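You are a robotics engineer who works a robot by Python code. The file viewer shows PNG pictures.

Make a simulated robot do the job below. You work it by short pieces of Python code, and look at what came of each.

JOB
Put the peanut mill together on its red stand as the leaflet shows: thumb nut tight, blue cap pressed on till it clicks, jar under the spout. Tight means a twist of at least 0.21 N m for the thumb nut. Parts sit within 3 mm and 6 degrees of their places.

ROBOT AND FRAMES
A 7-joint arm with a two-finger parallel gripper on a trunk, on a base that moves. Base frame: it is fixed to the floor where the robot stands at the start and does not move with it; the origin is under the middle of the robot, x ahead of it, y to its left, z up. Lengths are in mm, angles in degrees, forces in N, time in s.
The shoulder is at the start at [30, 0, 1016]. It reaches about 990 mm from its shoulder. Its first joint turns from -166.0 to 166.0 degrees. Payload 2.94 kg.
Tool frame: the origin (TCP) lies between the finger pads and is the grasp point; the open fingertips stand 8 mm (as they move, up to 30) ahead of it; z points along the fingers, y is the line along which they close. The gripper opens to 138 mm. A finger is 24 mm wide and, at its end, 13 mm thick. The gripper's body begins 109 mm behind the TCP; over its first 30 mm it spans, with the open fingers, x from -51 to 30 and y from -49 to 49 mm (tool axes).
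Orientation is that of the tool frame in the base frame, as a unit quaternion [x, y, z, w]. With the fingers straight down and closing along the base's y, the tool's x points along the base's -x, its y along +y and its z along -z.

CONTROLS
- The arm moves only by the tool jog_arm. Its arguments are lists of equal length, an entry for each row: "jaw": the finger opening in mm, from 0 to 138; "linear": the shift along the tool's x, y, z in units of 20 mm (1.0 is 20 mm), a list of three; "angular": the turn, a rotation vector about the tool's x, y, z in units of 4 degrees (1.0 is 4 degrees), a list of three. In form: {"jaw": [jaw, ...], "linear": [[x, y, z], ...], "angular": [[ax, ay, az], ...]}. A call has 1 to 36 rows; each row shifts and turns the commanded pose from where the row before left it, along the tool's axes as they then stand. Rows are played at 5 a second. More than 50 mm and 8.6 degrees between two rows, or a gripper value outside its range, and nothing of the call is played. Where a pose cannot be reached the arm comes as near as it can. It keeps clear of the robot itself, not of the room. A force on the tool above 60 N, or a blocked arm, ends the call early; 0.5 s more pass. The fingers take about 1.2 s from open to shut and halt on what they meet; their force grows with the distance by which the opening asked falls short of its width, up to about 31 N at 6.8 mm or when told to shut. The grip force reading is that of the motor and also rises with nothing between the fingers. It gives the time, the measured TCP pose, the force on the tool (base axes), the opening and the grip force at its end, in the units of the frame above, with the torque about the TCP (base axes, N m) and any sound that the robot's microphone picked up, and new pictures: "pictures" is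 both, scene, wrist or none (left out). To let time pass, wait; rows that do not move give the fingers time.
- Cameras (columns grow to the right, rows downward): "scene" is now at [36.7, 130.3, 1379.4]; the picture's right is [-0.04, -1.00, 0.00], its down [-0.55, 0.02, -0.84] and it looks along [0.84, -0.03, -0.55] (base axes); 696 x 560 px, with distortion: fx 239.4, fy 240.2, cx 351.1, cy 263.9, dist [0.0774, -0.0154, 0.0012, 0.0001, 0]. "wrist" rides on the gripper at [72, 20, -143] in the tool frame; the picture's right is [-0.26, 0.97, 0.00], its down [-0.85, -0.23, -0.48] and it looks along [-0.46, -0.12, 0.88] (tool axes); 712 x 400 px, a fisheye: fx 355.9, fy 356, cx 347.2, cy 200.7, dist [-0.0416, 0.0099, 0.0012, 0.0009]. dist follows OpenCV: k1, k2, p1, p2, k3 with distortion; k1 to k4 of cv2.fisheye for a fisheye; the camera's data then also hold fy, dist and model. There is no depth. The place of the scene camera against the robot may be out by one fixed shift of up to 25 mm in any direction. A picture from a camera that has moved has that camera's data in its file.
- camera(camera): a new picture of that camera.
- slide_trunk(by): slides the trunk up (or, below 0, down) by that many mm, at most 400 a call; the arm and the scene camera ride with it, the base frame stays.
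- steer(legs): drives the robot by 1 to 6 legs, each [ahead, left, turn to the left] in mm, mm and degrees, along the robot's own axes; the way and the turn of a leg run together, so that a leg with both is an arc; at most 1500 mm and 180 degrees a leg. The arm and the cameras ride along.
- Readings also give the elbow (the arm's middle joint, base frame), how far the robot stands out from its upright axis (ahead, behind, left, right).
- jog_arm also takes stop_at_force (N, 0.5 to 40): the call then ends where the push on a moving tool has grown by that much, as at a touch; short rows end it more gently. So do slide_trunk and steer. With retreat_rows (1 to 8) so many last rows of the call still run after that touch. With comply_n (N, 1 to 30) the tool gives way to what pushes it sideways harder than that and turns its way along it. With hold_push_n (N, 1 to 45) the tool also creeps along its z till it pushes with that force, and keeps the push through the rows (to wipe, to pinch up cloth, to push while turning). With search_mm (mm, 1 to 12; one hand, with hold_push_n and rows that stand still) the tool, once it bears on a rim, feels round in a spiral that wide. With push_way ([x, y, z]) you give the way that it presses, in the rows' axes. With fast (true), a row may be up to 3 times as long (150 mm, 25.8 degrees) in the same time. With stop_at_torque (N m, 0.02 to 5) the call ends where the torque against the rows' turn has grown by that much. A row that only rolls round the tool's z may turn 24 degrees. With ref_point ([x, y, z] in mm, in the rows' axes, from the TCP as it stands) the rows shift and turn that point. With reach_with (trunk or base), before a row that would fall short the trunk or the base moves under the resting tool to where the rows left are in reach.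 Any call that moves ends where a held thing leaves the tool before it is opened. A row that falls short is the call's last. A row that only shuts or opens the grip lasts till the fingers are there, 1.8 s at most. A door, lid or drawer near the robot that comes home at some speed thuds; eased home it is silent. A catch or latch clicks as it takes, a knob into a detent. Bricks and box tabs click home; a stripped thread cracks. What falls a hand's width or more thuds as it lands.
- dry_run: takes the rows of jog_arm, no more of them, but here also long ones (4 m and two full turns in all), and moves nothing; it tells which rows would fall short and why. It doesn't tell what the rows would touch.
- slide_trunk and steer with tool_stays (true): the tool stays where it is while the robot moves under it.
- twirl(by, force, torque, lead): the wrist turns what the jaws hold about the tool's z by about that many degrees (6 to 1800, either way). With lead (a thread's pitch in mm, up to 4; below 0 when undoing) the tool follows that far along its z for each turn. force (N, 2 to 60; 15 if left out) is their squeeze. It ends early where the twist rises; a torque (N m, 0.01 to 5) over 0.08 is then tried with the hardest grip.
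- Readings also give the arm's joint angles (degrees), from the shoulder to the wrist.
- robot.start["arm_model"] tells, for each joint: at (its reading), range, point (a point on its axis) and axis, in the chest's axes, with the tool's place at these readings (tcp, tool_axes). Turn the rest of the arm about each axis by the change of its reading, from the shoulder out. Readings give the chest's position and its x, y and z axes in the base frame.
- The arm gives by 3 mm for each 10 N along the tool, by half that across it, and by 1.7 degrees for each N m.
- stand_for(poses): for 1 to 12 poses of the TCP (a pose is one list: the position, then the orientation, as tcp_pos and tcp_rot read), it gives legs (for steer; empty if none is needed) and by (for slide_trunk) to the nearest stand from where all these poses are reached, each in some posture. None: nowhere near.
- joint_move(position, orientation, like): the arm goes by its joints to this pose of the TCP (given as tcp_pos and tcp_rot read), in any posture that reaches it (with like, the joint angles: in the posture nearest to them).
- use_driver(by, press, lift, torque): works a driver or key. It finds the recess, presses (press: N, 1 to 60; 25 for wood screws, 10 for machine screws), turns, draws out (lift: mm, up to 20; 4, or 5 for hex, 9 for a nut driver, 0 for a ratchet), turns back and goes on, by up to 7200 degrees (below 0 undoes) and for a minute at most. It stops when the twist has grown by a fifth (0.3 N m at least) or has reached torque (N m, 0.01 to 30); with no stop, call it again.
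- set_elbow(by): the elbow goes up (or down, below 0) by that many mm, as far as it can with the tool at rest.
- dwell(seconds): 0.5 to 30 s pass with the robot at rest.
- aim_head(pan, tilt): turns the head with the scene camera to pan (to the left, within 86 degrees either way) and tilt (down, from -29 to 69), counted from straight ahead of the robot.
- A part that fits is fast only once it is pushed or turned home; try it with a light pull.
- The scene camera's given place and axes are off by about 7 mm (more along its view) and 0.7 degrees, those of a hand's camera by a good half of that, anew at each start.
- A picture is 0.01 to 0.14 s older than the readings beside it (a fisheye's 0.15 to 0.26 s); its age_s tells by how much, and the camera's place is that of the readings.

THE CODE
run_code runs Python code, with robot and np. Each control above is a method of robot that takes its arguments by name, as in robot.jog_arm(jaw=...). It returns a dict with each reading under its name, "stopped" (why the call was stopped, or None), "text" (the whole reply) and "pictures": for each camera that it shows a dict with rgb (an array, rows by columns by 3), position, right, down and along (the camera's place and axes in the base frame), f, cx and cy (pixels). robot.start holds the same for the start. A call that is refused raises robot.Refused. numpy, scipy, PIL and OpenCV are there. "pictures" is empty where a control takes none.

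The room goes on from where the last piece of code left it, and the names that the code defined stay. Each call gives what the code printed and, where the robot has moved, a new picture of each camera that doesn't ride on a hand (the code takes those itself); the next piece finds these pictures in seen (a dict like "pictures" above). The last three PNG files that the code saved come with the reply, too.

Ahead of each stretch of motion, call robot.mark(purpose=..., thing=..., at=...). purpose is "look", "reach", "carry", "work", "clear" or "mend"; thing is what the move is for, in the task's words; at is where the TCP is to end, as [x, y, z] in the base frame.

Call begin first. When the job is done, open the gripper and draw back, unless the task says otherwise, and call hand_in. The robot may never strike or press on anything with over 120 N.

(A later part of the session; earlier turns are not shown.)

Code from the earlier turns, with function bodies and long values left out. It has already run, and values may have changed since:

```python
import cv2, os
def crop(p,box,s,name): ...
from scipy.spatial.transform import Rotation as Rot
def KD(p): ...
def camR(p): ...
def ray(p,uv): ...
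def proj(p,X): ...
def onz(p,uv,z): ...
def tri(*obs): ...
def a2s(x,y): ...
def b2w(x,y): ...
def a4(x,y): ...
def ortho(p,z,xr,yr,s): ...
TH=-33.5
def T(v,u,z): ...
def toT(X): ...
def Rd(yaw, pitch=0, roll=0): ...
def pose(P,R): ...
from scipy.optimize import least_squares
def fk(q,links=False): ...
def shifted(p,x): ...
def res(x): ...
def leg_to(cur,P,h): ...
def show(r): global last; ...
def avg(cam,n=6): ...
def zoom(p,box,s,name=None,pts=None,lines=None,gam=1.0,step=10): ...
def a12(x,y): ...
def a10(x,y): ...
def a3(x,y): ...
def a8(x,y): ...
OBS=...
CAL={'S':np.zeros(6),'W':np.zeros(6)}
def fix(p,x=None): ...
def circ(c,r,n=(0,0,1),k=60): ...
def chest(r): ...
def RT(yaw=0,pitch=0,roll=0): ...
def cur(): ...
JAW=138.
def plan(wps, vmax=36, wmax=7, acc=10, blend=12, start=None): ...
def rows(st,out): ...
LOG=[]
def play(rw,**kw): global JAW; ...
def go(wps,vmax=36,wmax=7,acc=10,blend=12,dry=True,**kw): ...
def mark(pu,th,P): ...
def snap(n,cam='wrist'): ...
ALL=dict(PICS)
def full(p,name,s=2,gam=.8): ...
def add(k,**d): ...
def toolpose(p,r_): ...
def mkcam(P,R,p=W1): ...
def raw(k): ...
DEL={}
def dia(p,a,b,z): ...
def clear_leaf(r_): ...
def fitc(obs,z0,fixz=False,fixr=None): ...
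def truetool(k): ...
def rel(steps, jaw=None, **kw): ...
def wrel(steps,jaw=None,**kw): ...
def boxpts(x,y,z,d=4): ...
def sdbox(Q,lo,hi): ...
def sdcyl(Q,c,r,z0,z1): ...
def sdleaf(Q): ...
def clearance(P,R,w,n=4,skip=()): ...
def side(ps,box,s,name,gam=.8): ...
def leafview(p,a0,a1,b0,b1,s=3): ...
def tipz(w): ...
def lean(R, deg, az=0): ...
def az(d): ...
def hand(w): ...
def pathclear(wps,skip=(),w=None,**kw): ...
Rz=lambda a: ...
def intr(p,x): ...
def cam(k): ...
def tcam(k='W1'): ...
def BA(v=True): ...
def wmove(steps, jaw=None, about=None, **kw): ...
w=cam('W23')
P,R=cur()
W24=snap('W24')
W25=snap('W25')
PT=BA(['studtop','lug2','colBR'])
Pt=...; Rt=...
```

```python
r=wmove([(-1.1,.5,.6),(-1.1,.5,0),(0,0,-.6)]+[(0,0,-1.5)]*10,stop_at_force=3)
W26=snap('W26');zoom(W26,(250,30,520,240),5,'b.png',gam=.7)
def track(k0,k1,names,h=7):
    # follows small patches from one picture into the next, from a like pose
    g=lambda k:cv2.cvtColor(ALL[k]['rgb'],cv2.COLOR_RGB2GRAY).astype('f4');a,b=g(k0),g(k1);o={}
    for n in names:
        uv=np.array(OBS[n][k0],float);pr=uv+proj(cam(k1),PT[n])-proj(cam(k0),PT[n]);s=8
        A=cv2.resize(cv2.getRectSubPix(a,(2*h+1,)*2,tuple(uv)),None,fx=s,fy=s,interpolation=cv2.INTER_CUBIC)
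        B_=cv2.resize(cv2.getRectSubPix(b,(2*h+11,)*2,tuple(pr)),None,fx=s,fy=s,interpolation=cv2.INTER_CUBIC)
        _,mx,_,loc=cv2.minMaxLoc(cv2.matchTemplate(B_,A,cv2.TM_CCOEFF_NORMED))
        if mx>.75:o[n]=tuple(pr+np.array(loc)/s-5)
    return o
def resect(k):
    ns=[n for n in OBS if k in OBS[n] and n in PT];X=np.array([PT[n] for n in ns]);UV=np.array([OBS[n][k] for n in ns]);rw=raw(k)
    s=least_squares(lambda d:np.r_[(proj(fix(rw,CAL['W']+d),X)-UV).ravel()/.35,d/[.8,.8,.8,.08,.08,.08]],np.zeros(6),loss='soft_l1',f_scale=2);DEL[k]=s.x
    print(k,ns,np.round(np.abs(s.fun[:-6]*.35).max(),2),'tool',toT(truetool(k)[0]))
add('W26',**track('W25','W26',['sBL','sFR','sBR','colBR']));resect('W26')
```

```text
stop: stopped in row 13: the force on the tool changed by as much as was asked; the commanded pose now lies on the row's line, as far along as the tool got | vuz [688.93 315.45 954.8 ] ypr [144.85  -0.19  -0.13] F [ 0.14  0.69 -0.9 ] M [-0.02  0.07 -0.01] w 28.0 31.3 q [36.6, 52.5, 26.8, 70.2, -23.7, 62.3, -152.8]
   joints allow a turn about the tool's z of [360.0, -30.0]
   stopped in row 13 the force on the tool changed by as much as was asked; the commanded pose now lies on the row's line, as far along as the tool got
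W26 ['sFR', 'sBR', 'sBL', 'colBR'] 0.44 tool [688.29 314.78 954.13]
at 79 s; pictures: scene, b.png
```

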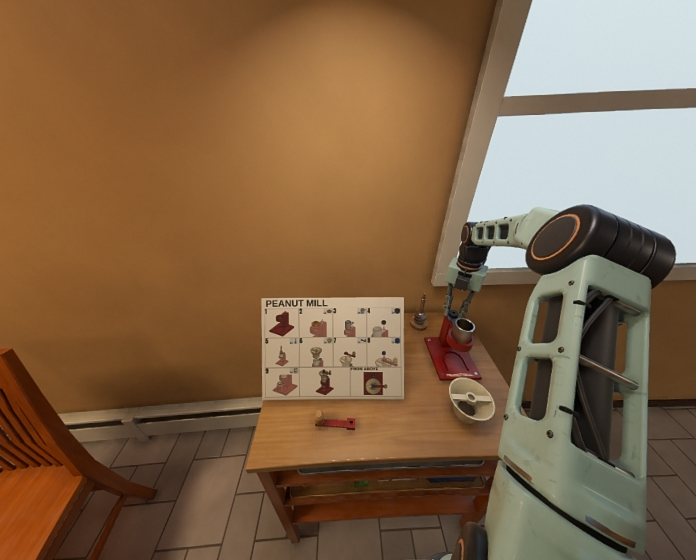

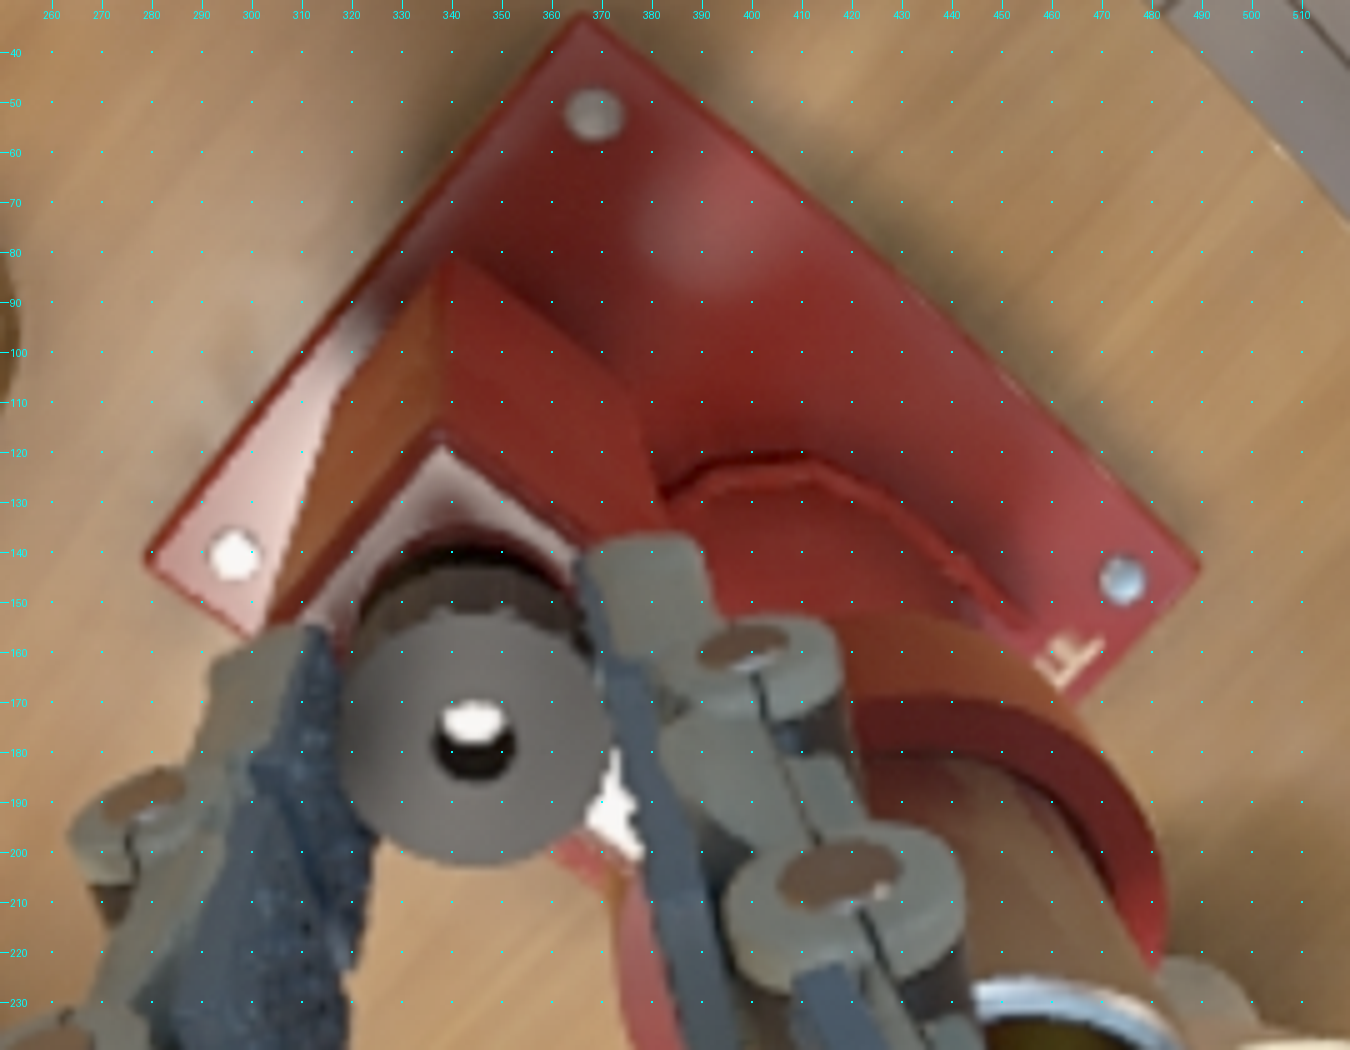

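```python
def roll(degs,jaw=None,**kw):
    n=len(degs);j=[float(JAW if jaw is None else jaw)]*n if not isinstance(jaw,list) else jaw
    return play(dict(jaw=j,linear=[[0,0,0]]*n,angular=[[0,0,d/4] for d in degs]),**kw)
mark('work','thumb nut',cur()[0]-[0,0,5])
r=roll([6]+[12]*24+[6],hold_push_n=3,stop_at_torque=.1)
W27=snap('W27');full(W27,'a.png');zoom(W27,(280,105,420,225),7,'b.png',gam=.6)
```

```text
stop: None | vuz [688.1  314.54 952.4 ] ypr [-154.99   -0.34   -0.03] F [ 0.27 -2.22  2.2 ] M [-0.1   0.01 -0.01] w 28.0 30.8 q [2.4, 54.9, -35.6, 70.2, 32.2, 64.3, 115.0]
   joints allow a turn about the tool's z of [70.0, -330.0]
at 85 s; pictures: scene, a.png, b.png
```

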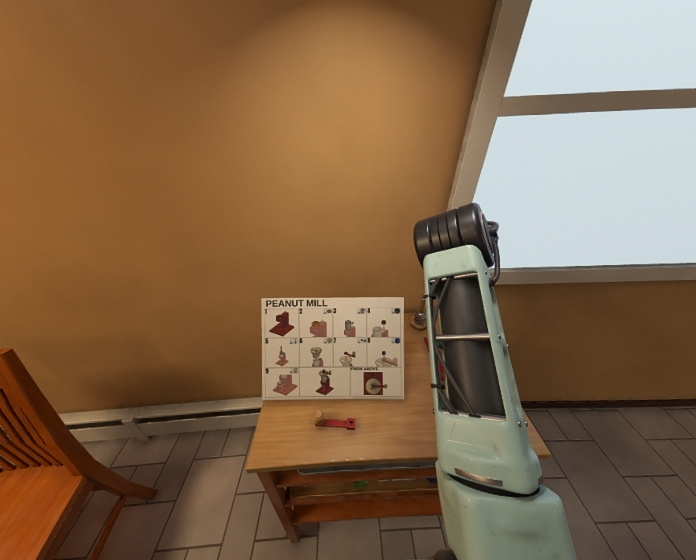

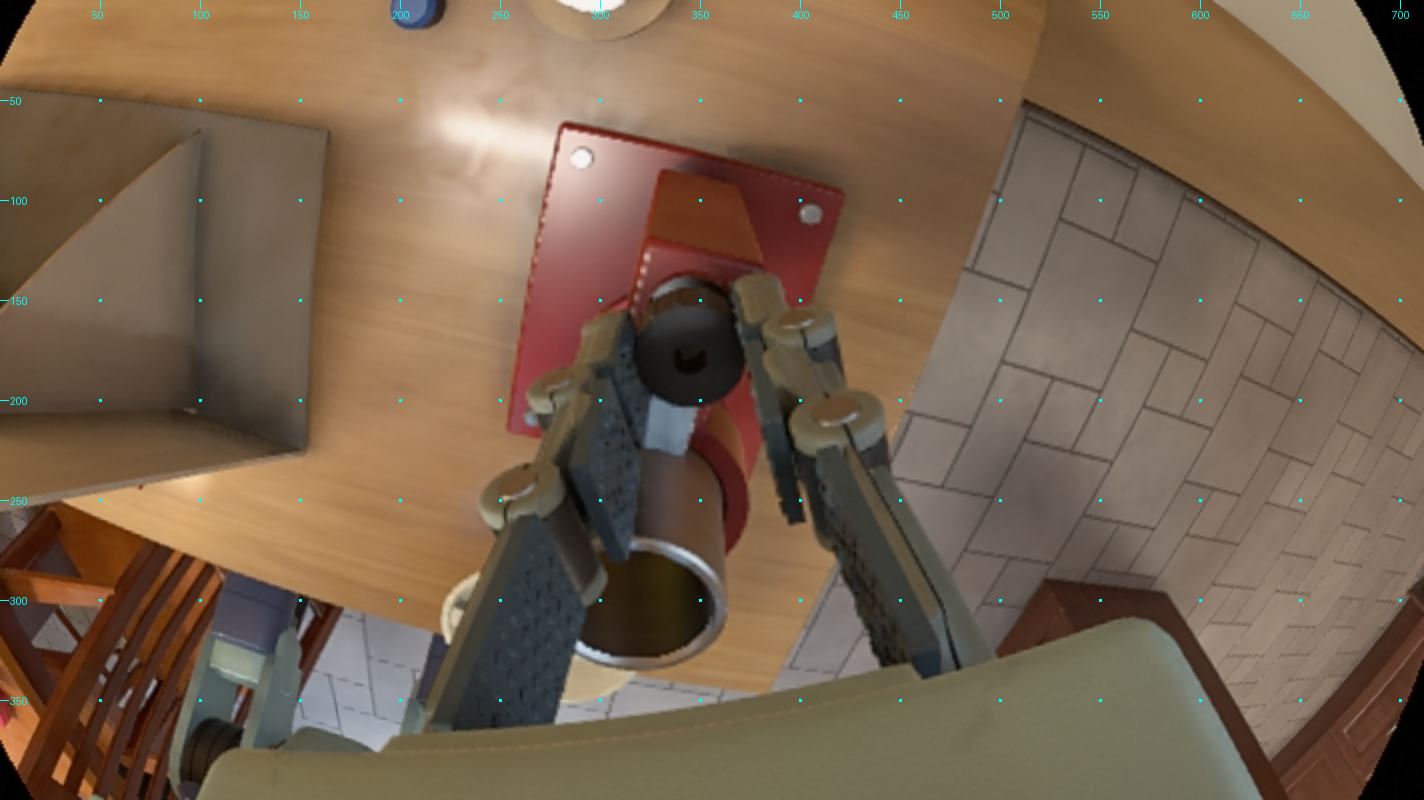

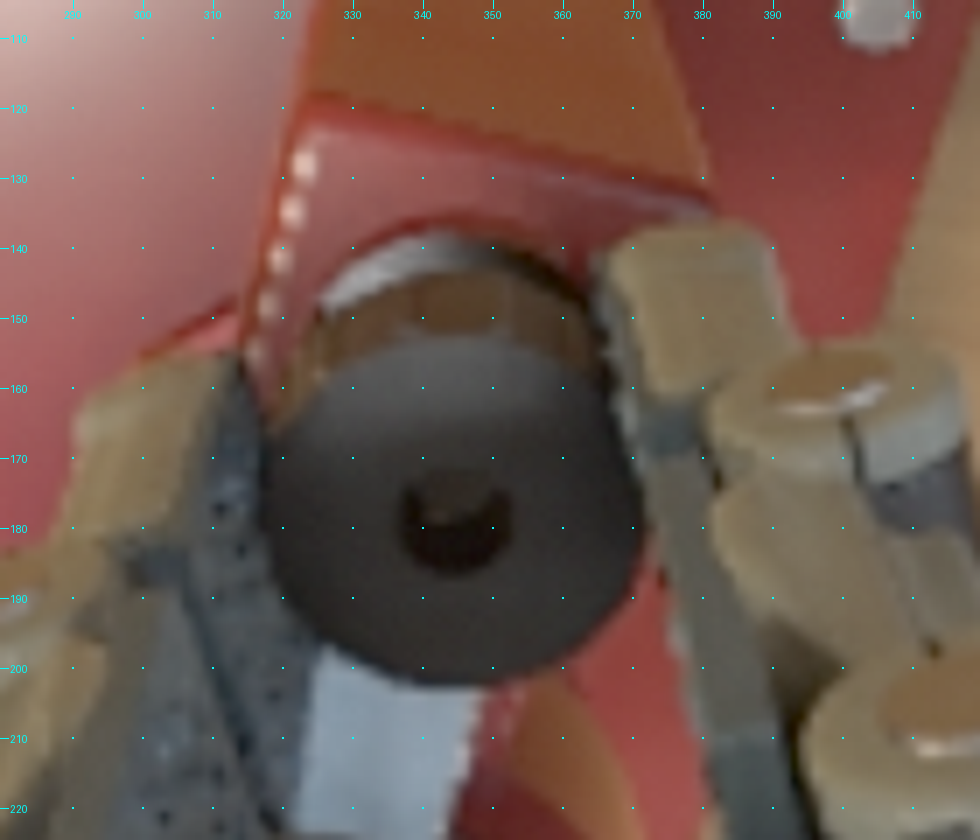

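```python
tc=tcam()
def onx(p,uv,x): d=ray(p,uv);return p['position']+d*(x-p['position'][0])/d[0]
for x in(13,15): print([onx(tc,uv,x) for uv in[(399,158.5),(418.5,161),(277,190),(262,200),(418,205),(443,211)]])
c,_=fitc([(tc,[b2w(724,610),b2w(660,541),b2w(630,669),b2w(700,560),b2w(700,650),b2w(580,655)])],-5,True);print(c)
c,_=fitc([(tc,[b2w(724,610),b2w(660,541),b2w(630,669),b2w(700,560),b2w(700,650),b2w(580,655)])],0,True);print(c)
print(LOG[-1]['text'])
```

```text
[array([13.  , 27.35, -5.78]), array([ 13.  ,  34.67, -13.08]), array([ 13.  , -28.43,  -6.38]), array([ 13.  , -34.48, -12.8 ]), array([ 13.  ,  28.09, -46.89]), array([ 13.  ,  34.94, -53.98])]
[array([ 15.  ,  27.11, -10.43]), array([ 15.  ,  34.19, -17.5 ]), array([ 15.  , -26.83, -11.01]), array([ 15.  , -32.68, -17.22]), array([ 15.  ,  27.82, -50.19]), array([ 15.  ,  34.45, -57.05])]
circle [-30.98 -62.6   -5.  ] dia 54.04 rms 0.2
[-60.39 -35.11  -5.  ]
circle [-33.85 -66.83   0.  ] dia 55.94 rms 0.21
[-65.11 -37.05   0.  ]
clock: 84.8
tcp_pos: [747.4, -117.5, 952.4]
tcp_rot: [0.997, -0.074, 0.003, 0.0]
force: [-1.0, -2.0, 2.2]
moment: [-0.08, 0.06, -0.01]
grip_width: 28.0
grip_force: 30.8
joint angles: [2.4, 54.9, -35.6, 70.2, 32.2, 64.3, 115.0]
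elbow: [636.3, 193.2, 1346.7]
joints allow a turn about the tool's z of: [70.0, -330.0]
trunk travel left (down, up): [-386.0, 68.0]
robot x, y, heading: [374.0, 406.7, -33.3]
stands out: [699.0, 283.0, 283.0, 285.0]
chest position: [369.8, 406.5, 1165.8]
chest axes: [[0.8331, -0.5532, 0.0003], [0.5532, 0.8331, 0.0001], [-0.0003, 0.0001, 1.0]]
head pan, tilt: [-2.4, 33.2]
at 85 s; pictures: none, as the robot has not moved
```

```python
r=rel([[0,0,0]],32)
if 29.5<r['grip_width']<34.2:
    r=play(dict(jaw=[32.]*14,linear=[[0,0,-.15]]+[[0,0,0]]*13,angular=[[0,0,-3]]+[[0,0,-5.95]]*12+[[0,0,-3]]))
    if r['stopped'] is None:
        W28=snap('W28')
        r=rel([[0,0,0]],0)
        W29=snap('W29');side((W28,W29),(280,105,420,225),5,'b.png',.6)
```

```text
stop: None | vuz [689.04 314.56 951.2 ] ypr [-154.99   -0.34   -0.03] F [-0.31 -0.08 -0.2 ] M [ 0.   -0.02  0.01] w 31.4 0.2 q [2.4, 55.0, -35.6, 70.2, 32.3, 64.2, 115.1]
   mean force [-0.71, -0.31, 1.07]
   joints allow a turn about the tool's z of [70.0, -330.0]
Traceback (most recent call last):
  File "code60", line 4, in <module>
    r=play(dict(jaw=[32.]*14,linear=[[0,0,-.15]]+[[0,0,0]]*13,angular=[[0,0,-3]]+[[0,0,-5.95]]*12+[[0,0,-3]]))
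  File "code13", line 33, in play
    r=robot.jog_arm(**rw,**kw);JAW=rw['jaw'][-1];LOG.append(r);show(r);return r
Refused: row 1 steps farther than a row can; nothing moved
at 86 s; pictures: scene
```

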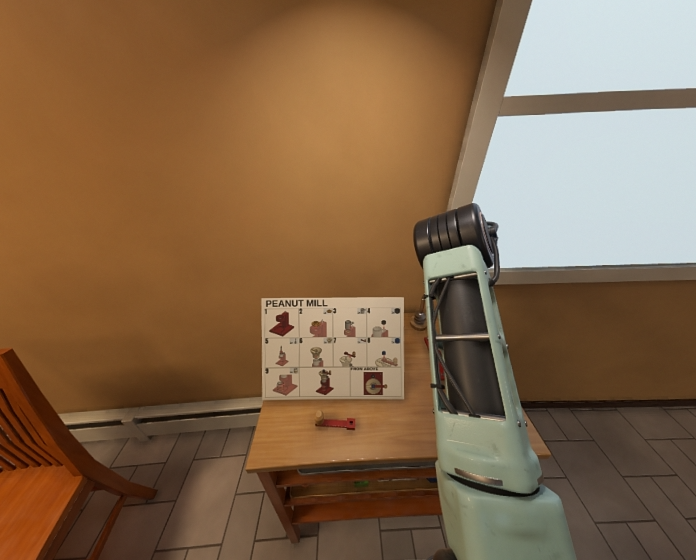

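```python
r=play(dict(jaw=[32.]*17,linear=[[0,0,-.15]]+[[0,0,0]]*16,angular=[[0,0,-2]]+[[0,0,-4.9]]*15+[[0,0,-2]]))
if r['stopped'] is None:
    W28=snap('W28')
    r=rel([[0,0,0]],0)
    W29=snap('W29');side((W26,W28,W29),(295,105,395,215),5,'b.png',.6)
```

```text
stop: None | vuz [688.46 315.26 955.  ] ypr [154.93  -0.16   0.04] F [-0.   -0.36  0.1 ] M [-0.06  0.01  0.02] w 31.4 0.1 q [38.2, 53.5, 30.3, 69.8, -27.0, 63.4, -161.3]
   joints allow a turn about the tool's z of [360.0, -20.0]
stop: None | vuz [688.21 314.73 954.8 ] ypr [154.93  -0.     0.  ] F [-0.34 -1.66  1.  ] M [-0.03  0.01  0.01] w 27.9 31.4 q [38.2, 53.5, 30.2, 69.8, -26.9, 63.4, -161.3]
   mean force [-0.39, -0.62, -0.41]
   joints allow a turn about the tool's z of [360.0, -20.0]
at 90 s; pictures: scene, b.png
```

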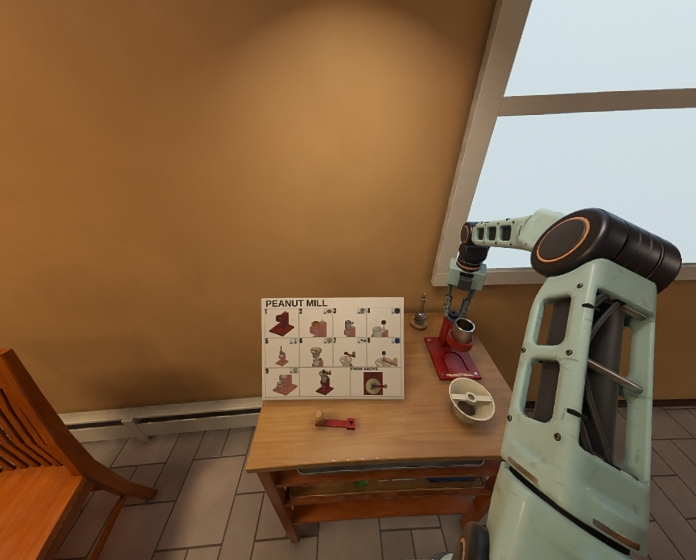

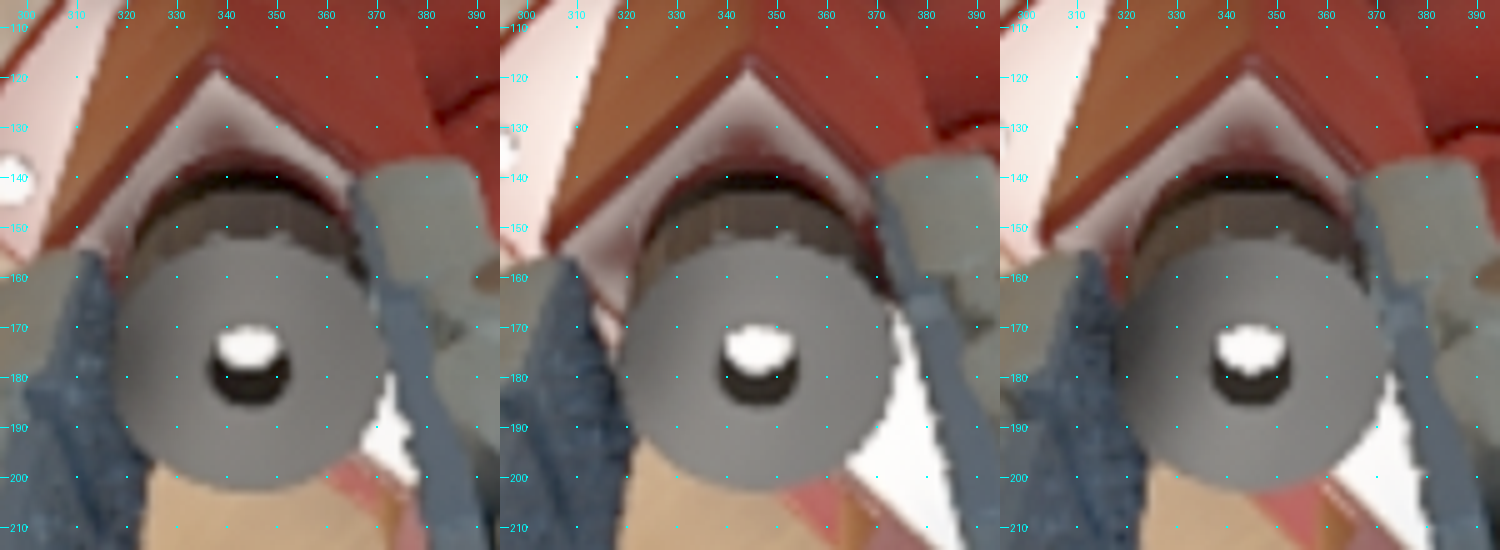

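```python
r=roll([5]+[10]*33+[5],hold_push_n=3,stop_at_torque=.1)
W30=snap('W30');side((W27,W30),(280,105,420,225),5,'b.png',.5)
```

```text
stop: None | vuz [689.32 314.14 953.9 ] ypr [174.6  -0.4   0.1] F [ 2.08 -1.14  2.5 ] M [-0.02  0.02  0.03] w 27.9 30.9 q [0.0, 56.2, -40.3, 70.4, 36.3, 65.4, 143.3]
   joints allow a turn about the tool's z of [40.0, -360.0]
at 97 s; pictures: scene, b.png
```

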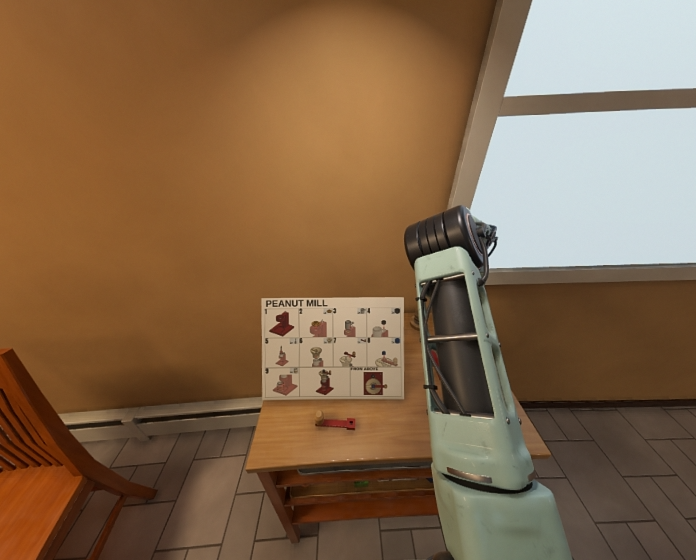

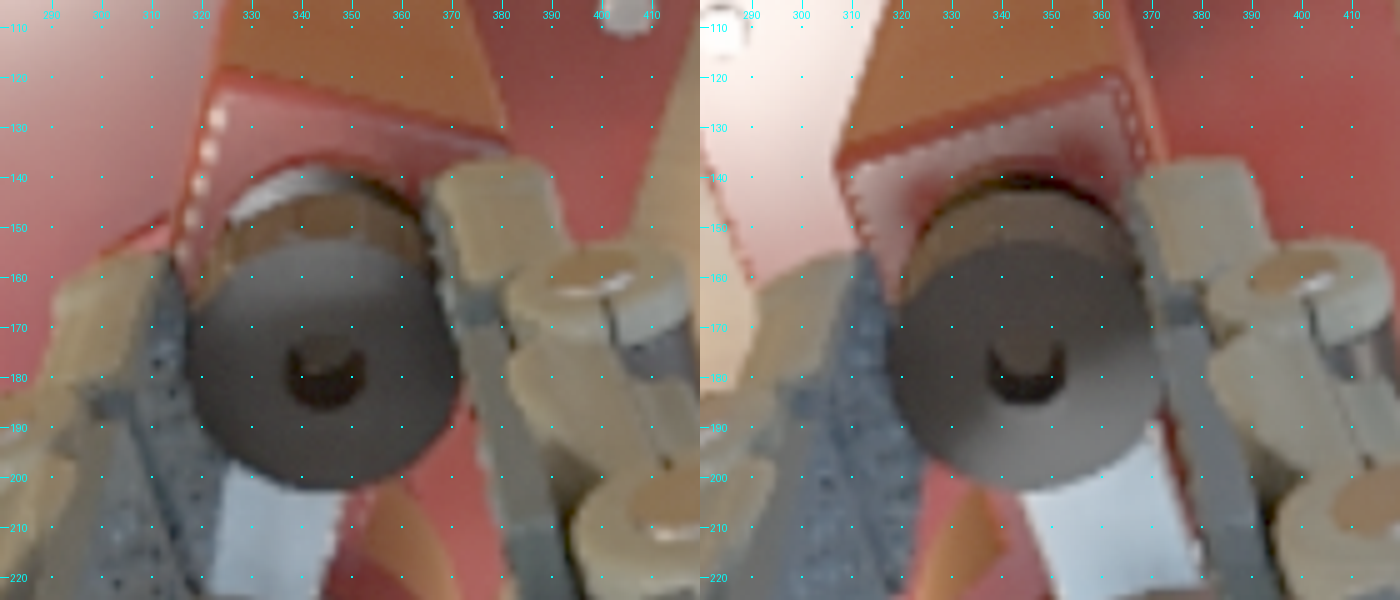

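```python
def back(deg=340):
    r=rel([[0,0,-.8]],32)
    r=rel([[0,0,0]],32) if r['grip_width']<30 else r
    assert 29.8<r['grip_width']<34.2
    n=int(np.ceil((deg-20)/21));r=roll([-10]+[-(deg-20)/n]*n+[-10]);assert r['stopped'] is None
    return rel([[0,0,0]],0)
r=back()
W31=snap('W31');side((W26,W29,W31),(310,115,380,210),7,'b.png',.6)
```

```text
stop: None | vuz [689.15 314.39 953.7 ] ypr [174.6   -0.36  -0.01] F [ 0.16 -0.61  0.5 ] M [0.02 0.01 0.  ] w 32.2 0.1 q [-0.1, 56.3, -40.3, 70.4, 36.3, 65.5, 143.4]
   joints allow a turn about the tool's z of [40.0, -360.0]
stop: None | vuz [688.79 314.4  953.8 ] ypr [154.99  -0.04  -0.16] F [-0.19  0.83  0.7 ] M [-0.03  0.03  0.02] w 32.2 0.0 q [39.0, 53.9, 31.5, 70.0, -28.0, 63.3, -160.8]
   joints allow a turn about the tool's z of [360.0, -20.0]
stop: None | vuz [688.43 314.04 953.7 ] ypr [154.99  -0.04  -0.16] F [-0.84 -0.91 -0.2 ] M [0.03 0.03 0.05] w 26.0 30.6 q [39.0, 53.9, 31.5, 70.0, -28.0, 63.3, -160.9]
   mean force [-0.38, -0.02, 0.34]
   joints allow a turn about the tool's z of [360.0, -20.0]
at 103 s; pictures: scene, b.png
```

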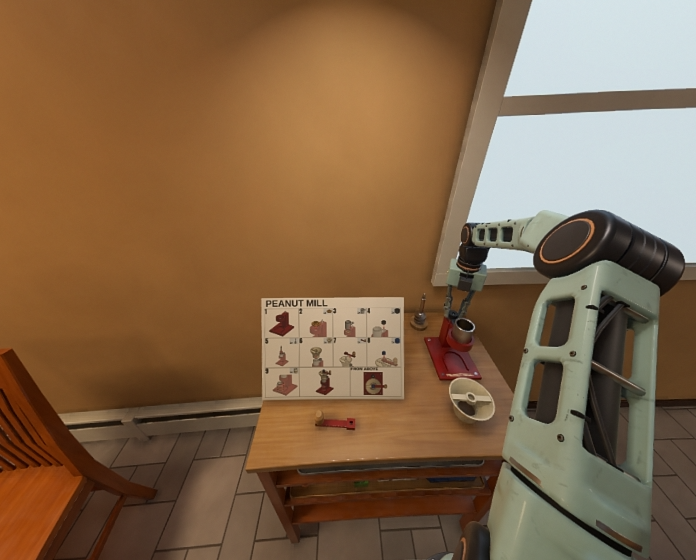

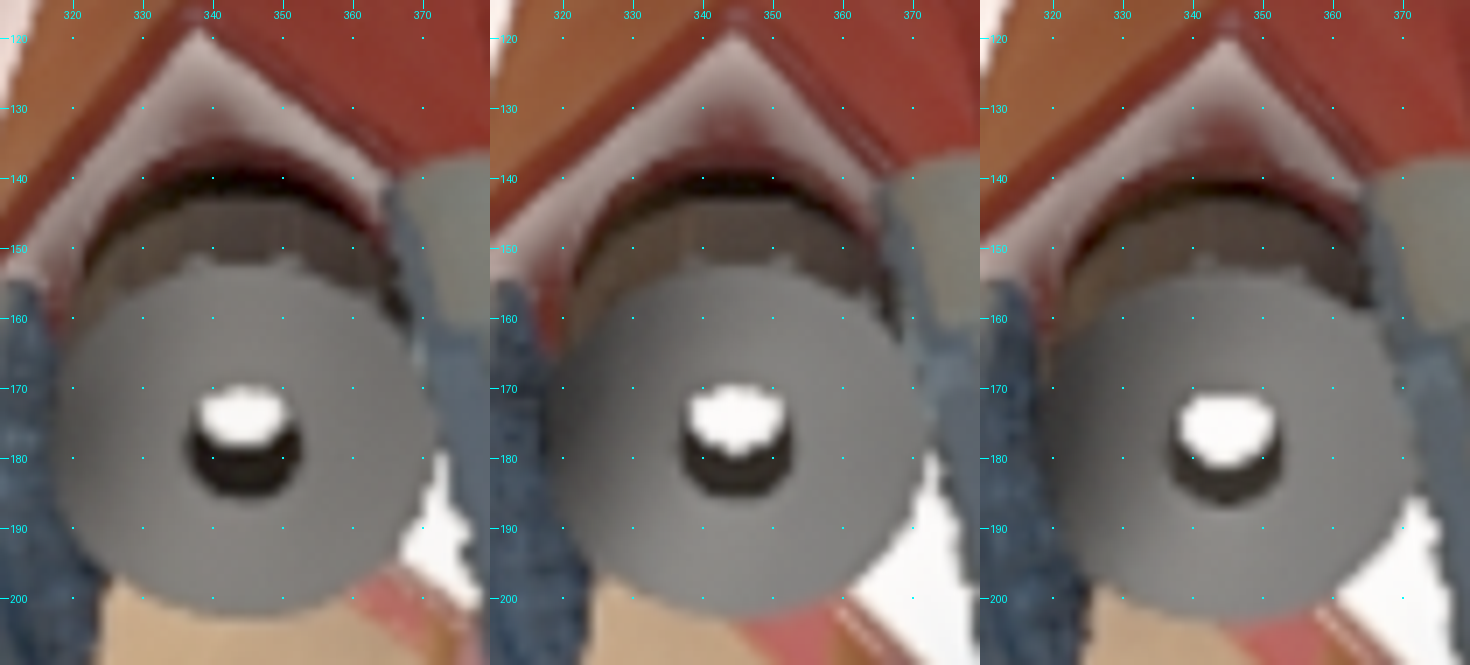

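```python
r=roll([0]+[8]*35,23,hold_push_n=3,stop_at_torque=.08)
W32=snap('W32');side((W31,W32),(295,105,395,215),6,'b.png',.5)
```

```text
stop: None | vuz [689.29 314.01 951.1 ] ypr [-125.41   -0.14    0.49] F [ 0.57 -2.86  2.  ] M [-0.02  0.06  0.02] w 26.0 10.3 q [6.0, 53.0, -28.1, 70.6, 25.3, 61.9, 89.0]
   joints allow a turn about the tool's z of [100.0, -300.0]
at 111 s; pictures: scene, b.png
```

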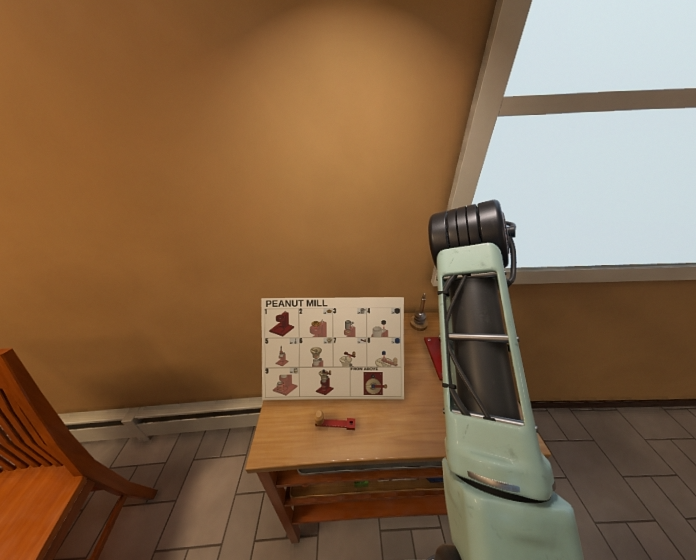

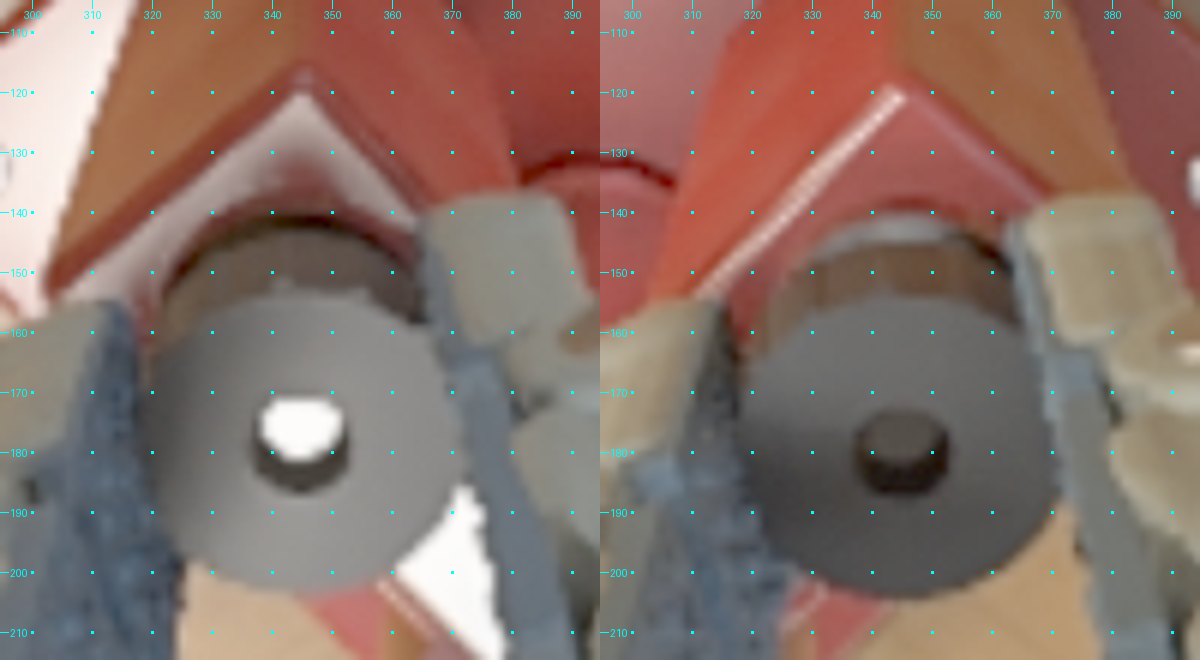

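```python
r=roll([8]*9,23,hold_push_n=2,stop_at_torque=.08)
if r['stopped'] is None:
    r=rel([[0,0,-2]],32)
    r=rel([[0,0,0]],32) if r['grip_width']<30 else r
    assert 29.8<r['grip_width']<34.2
    r=roll([-10]+[-20.6]*16+[-10]);assert r['stopped'] is None
    r=rel([[0,0,0]],22)
    W33=snap('W33');side((W31,W33),(310,115,380,210),7,'b.png',.6)
    r=roll([8]*36,hold_push_n=2,stop_at_torque=.08)
W34=snap('W34');side((W32,W34),(295,105,395,215),6,'c.png',.5)
```

```text
stop: None | vuz [689.46 314.12 950.8 ] ypr [162.47  -0.15   0.05] F [-0.04 -3.02 -0.1 ] M [-0.04 -0.05  0.05] w 26.0 10.2 q [-0.6, 57.2, -41.7, 70.1, 37.7, 66.0, 154.8]
   joints allow a turn about the tool's z of [20.0, -360.0]
stop: None | vuz [689.21 315.75 953.  ] ypr [162.93  -0.     0.  ] F [-0.16  0.61  0.  ] M [-0.02 -0.   -0.02] w 32.5 0.1 q [-0.7, 56.9, -41.7, 70.2, 37.6, 66.1, 154.5]
   joints allow a turn about the tool's z of [20.0, -360.0]
stop: None | vuz [690.34 314.22 952.3 ] ypr [152.67   0.12  -0.2 ] F [ 0.17  0.47 -0.4 ] M [0.02 0.05 0.01] w 32.5 0.0 q [39.1, 54.3, 31.9, 69.7, -28.3, 63.6, -158.4]
   joints allow a turn about the tool's z of [360.0, -20.0]
stop: None | vuz [690.07 313.92 952.1 ] ypr [152.67   0.12  -0.2 ] F [-0.28 -0.66 -1.3 ] M [0.   0.   0.03] w 27.0 17.4 q [39.1, 54.3, 31.8, 69.7, -28.3, 63.6, -158.5]
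   mean force [-0.66, -0.14, 0.05]
   joints allow a turn about the tool's z of [360.0, -20.0]
stop: None | vuz [689.68 314.5  950.1 ] ypr [-135.48   -0.45    0.16] F [0.31 0.08 3.  ] M [0.02 0.   0.01] w 27.0 17.4 q [5.5, 53.5, -29.3, 70.4, 26.7, 62.3, 98.4]
   joints allow a turn about the tool's z of [80.0, -310.0]
at 126 s; pictures: scene, b.png, c.png
```

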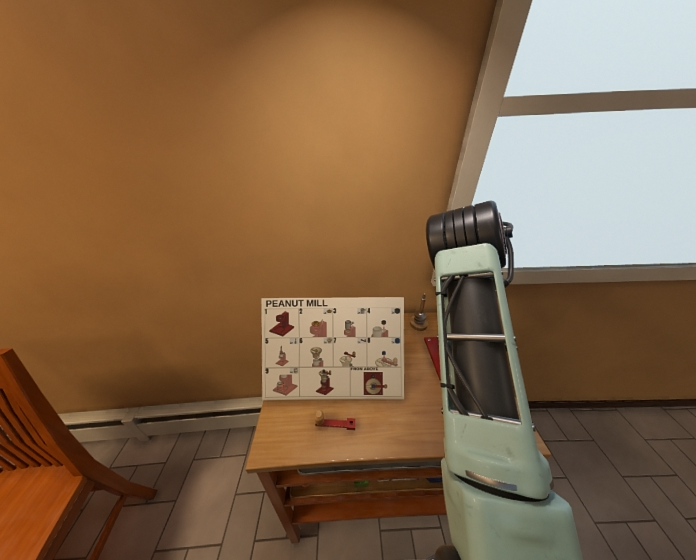

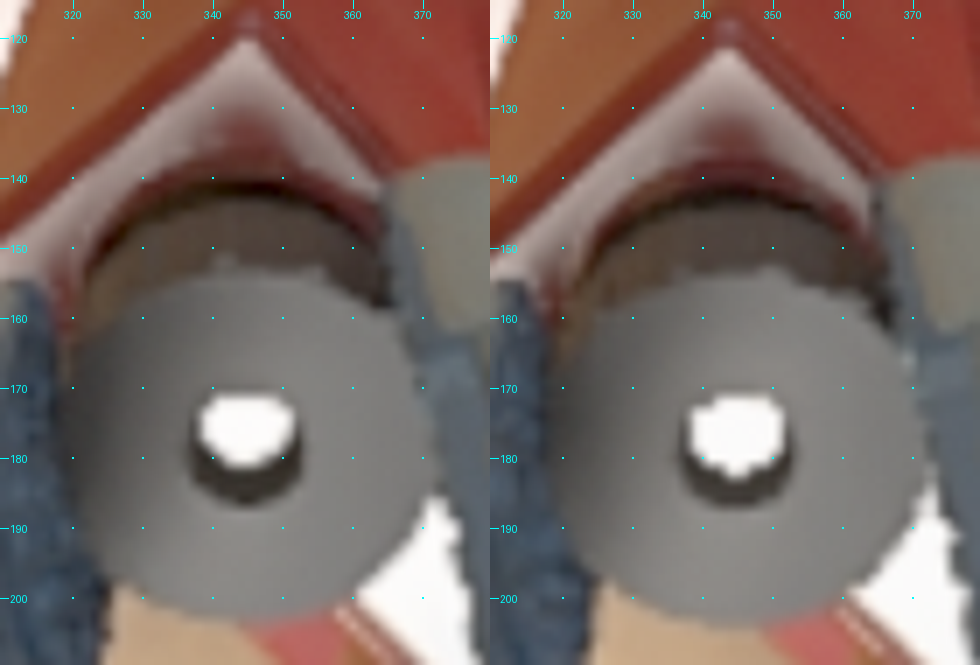

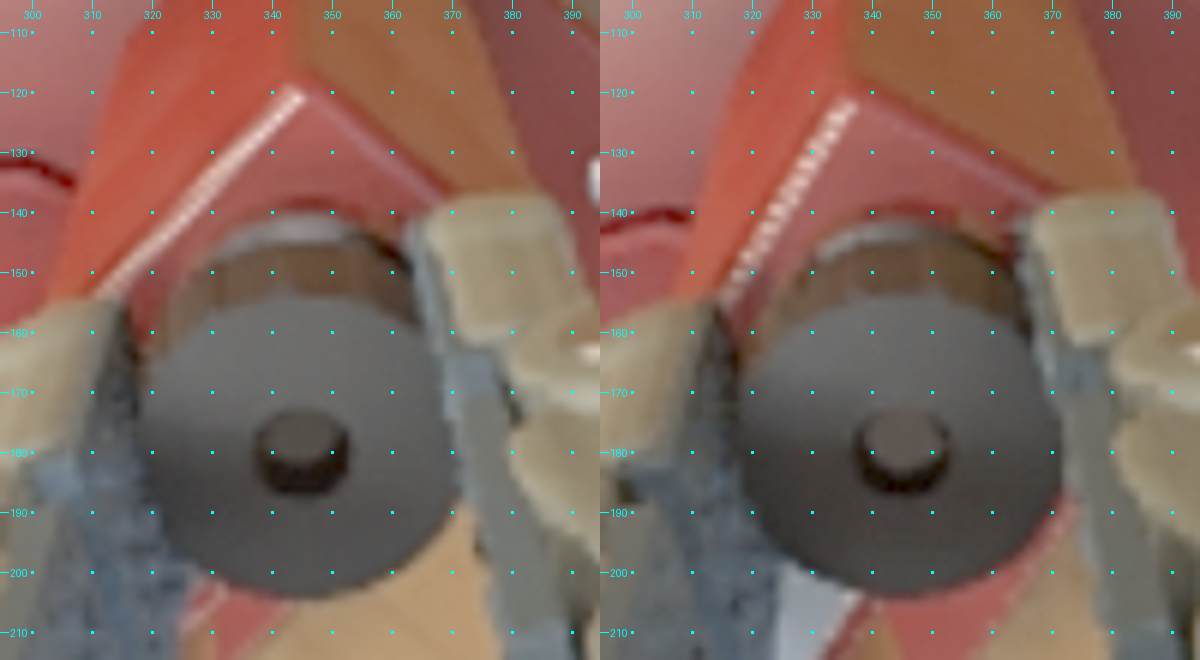

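```python
def stroke(lift,name):
    yaw=(Rot.from_euler('z',-TH,degrees=True)*cur()[1]*Rot.from_quat([0,1,0,0]).inv()).as_euler('ZYX',degrees=True)[0]
    if last['joint angles'][6]>0 and yaw>0:yaw-=360
    deg=153-yaw;n=int(np.ceil((deg-20)/22))
    r=rel([[0,0,-lift]],32)
    r=rel([[0,0,0]],32) if r['grip_width']<30 else r
    assert 29.8<r['grip_width']<34.2
    r=roll([-10]+[-(deg-20)/n]*n+[-10]);assert r['stopped'] is None
    r=rel([[0,0,0]],22)
    snap(name)
    return roll([9.7]*36,hold_push_n=1.5,stop_at_torque=.08)
r=roll([9]*7,hold_push_n=1.5,stop_at_torque=.08)
if r['stopped'] is None: r=stroke(3.5,'W35')
W36=snap('W36');side((W33,ALL['W35'],W36),(310,115,380,210),7,'b.png',.55)
```

```text
stop: None | vuz [689.76 314.56 949.8 ] ypr [161.55  -0.26   0.  ] F [ 0.33 -0.86  0.4 ] M [-0.01 -0.06  0.05] w 27.0 17.7 q [-0.4, 57.0, -41.3, 70.3, 37.5, 65.6, 155.9]
   joints allow a turn about the tool's z of [20.0, -360.0]
stop: None | vuz [689.76 313.84 952.2 ] ypr [161.4   -0.26   0.  ] F [-0.3  1.  -0.4] M [ 0.01 -0.    0.  ] w 32.1 0.1 q [-0.5, 56.7, -41.4, 70.3, 37.4, 65.9, 156.0]
   joints allow a turn about the tool's z of [20.0, -360.0]
stop: None | vuz [689.62 313.14 952.3 ] ypr [152.83  -0.4   -0.23] F [-0.36 -0.36  0.2 ] M [-0.01  0.04 -0.03] w 32.1 0.0 q [39.5, 54.0, 32.3, 70.3, -28.8, 63.1, -158.4]
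   joints allow a turn about the tool's z of [360.0, -20.0]
stop: None | vuz [689.84 313.53 952.3 ] ypr [152.99  -0.4   -0.23] F [-0.28  0.06 -0.1 ] M [ 0.01 -0.03 -0.01] w 27.9 24.6 q [39.5, 54.0, 32.3, 70.3, -28.8, 63.1, -158.4]
   mean force [0.14, 0.1, -0.05]
   joints allow a turn about the tool's z of [360.0, -20.0]
stop: stopped in row 11: the torque grew by the amount asked; the commanded pose is now the measured one | vuz [689.51 313.67 951.9 ] ypr [59.74  0.17 -0.28] F [1.47 1.22 0.  ] M [ 0.04 -0.03 -0.09] w 27.4 18.4 q [28.9, 50.5, 12.6, 70.3, -11.0, 60.0, -75.2]
   joints allow a turn about the tool's z of [280.0, -110.0]
   stopped in row 11 the torque grew by the amount asked; the commanded pose is now the measured one
at 136 s; pictures: scene, b.png
```

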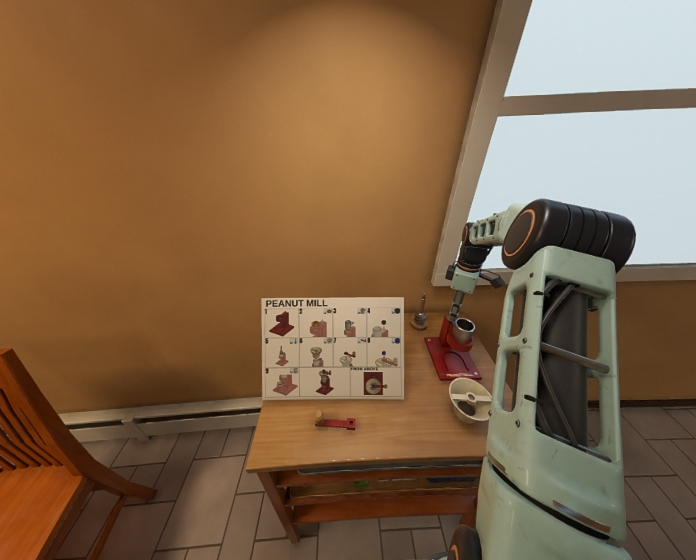

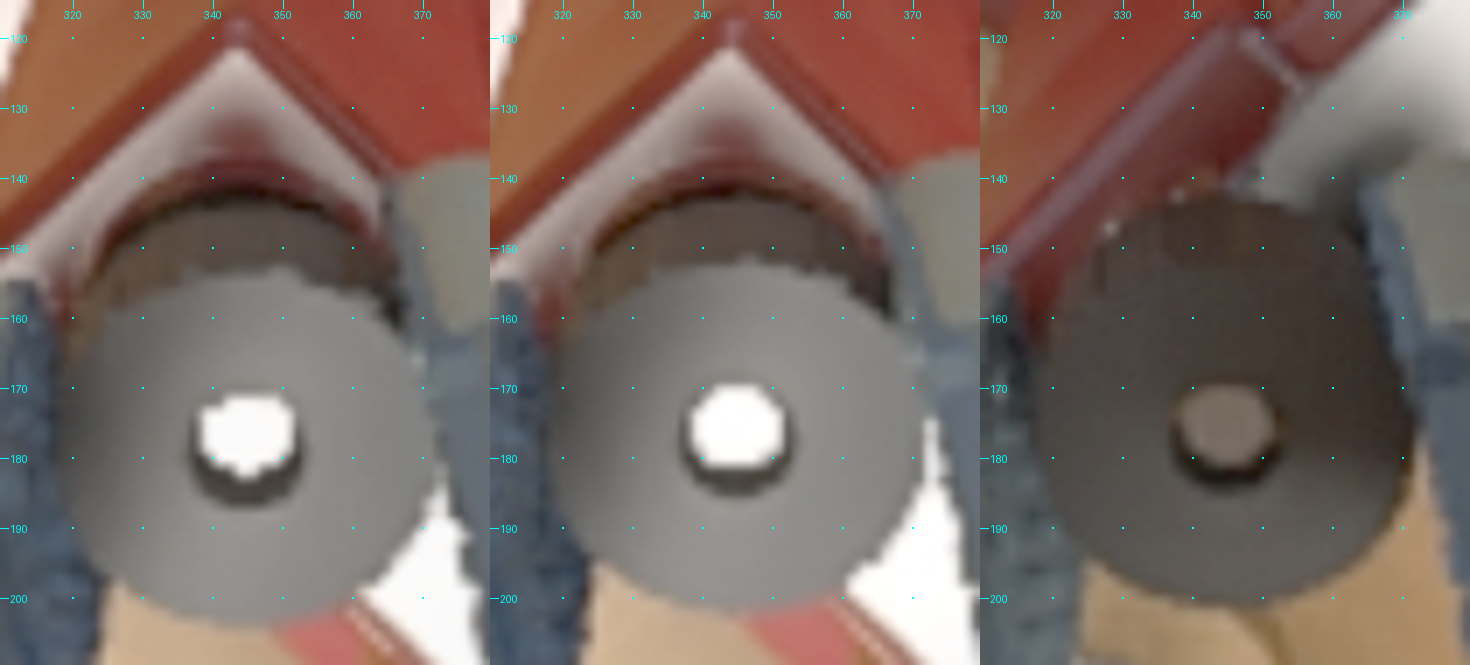

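```python
r=roll([0,1,1,1,0,0],0)
print(r['text'])
```

```text
stop: None | vuz [689.43 313.62 951.9 ] ypr [57.4   0.18 -0.27] F [-1.05  2.67  0.3 ] M [-0.03 -0.05  0.18] w 27.4 29.9 q [28.6, 50.5, 12.0, 70.3, -10.5, 59.9, -73.0]
   mean force [1.07, 2.2, -0.07]
   joints allow a turn about the tool's z of [280.0, -120.0]
clock: 137.6
tcp_pos: [748.0, -119.0, 951.9]
tcp_rot: [-0.207, 0.978, -0.002, 0.002]
force: [0.6, 2.8, 0.3]
mean force: [1.07, 2.2, -0.07]
moment: [-0.05, -0.03, 0.18]
grip_width: 27.4
grip_force: 29.9
joint angles: [28.6, 50.5, 12.0, 70.3, -10.5, 59.9, -73.0]
elbow: [540.8, 131.7, 1370.3]
joints allow a turn about the tool's z of: [280.0, -120.0]
trunk travel left (down, up): [-386.0, 68.0]
robot x, y, heading: [374.0, 406.7, -33.3]
stands out: [660.0, 283.0, 283.0, 301.0]
chest position: [370.1, 406.6, 1165.8]
chest axes: [[0.8331, -0.5532, 0.0], [0.5532, 0.8331, -0.0003], [0.0001, 0.0002, 1.0]]
head pan, tilt: [-2.4, 33.2]
at 138 s; pictures: scene
```

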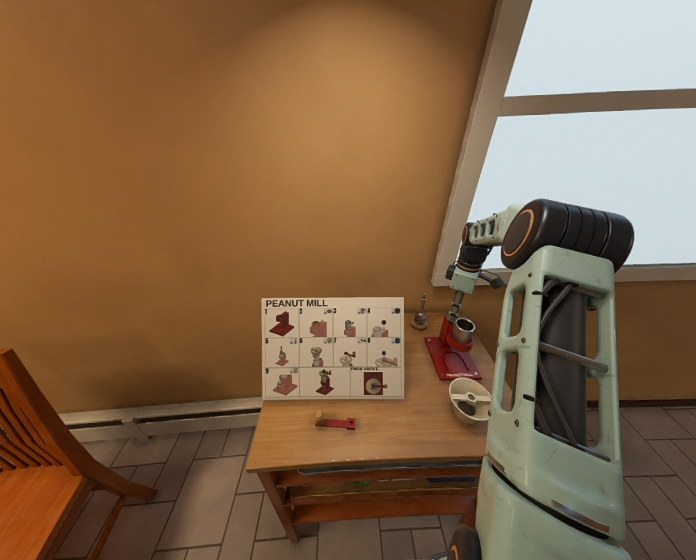

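```python
for i in range(10):
    r=roll([1,1,1,0],0)
    if r['stopped'] or r['moment'][2]>=.32 or 'heard' in r: break
W37=snap('W37');side((W36,W37),(295,105,395,215),6,'b.png',.5)
```

```text
stop: None | vuz [689.43 313.62 951.9 ] ypr [54.23  0.3  -0.29] F [ 0.09  2.94 -0.2 ] M [-0.02  0.01  0.17] w 27.4 29.5 q [28.2, 50.4, 11.4, 70.4, -9.9, 59.8, -70.4]
   joints allow a turn about the tool's z of [270.0, -120.0]
stop: None | vuz [689.43 313.62 951.9 ] ypr [51.56  0.29 -0.39] F [ 0.12  2.   -0.6 ] M [ 0.01 -0.04  0.23] w 27.4 29.9 q [27.9, 50.3, 10.8, 70.6, -9.4, 59.6, -67.8]
   joints allow a turn about the tool's z of [270.0, -120.0]
stop: None | vuz [689.37 313.7  951.9 ] ypr [48.79  0.18 -0.37] F [-0.91  3.   -0.4 ] M [-0.    0.02  0.3 ] w 27.4 29.8 q [27.6, 50.2, 10.2, 70.6, -8.8, 59.4, -65.4]
   joints allow a turn about the tool's z of [270.0, -130.0]
stop: None | vuz [689.43 313.62 951.8 ] ypr [45.67  0.2  -0.25] F [0.56 1.33 0.4 ] M [-0.04 -0.03  0.28] w 27.4 30.1 q [27.1, 50.4, 9.5, 70.2, -8.2, 59.9, -62.6]
   joints allow a turn about the tool's z of [270.0, -130.0]
stop: None | vuz [689.34 313.56 951.8 ] ypr [42.45  0.1  -0.24] F [ 0.33 -0.14  0.2 ] M [-0.02 -0.02  0.37] w 27.4 29.9 q [26.7, 50.3, 8.8, 70.3, -7.7, 59.8, -59.9]
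   joints allow a turn about the tool's z of [260.0, -130.0]
at 142 s; pictures: scene, b.png
```

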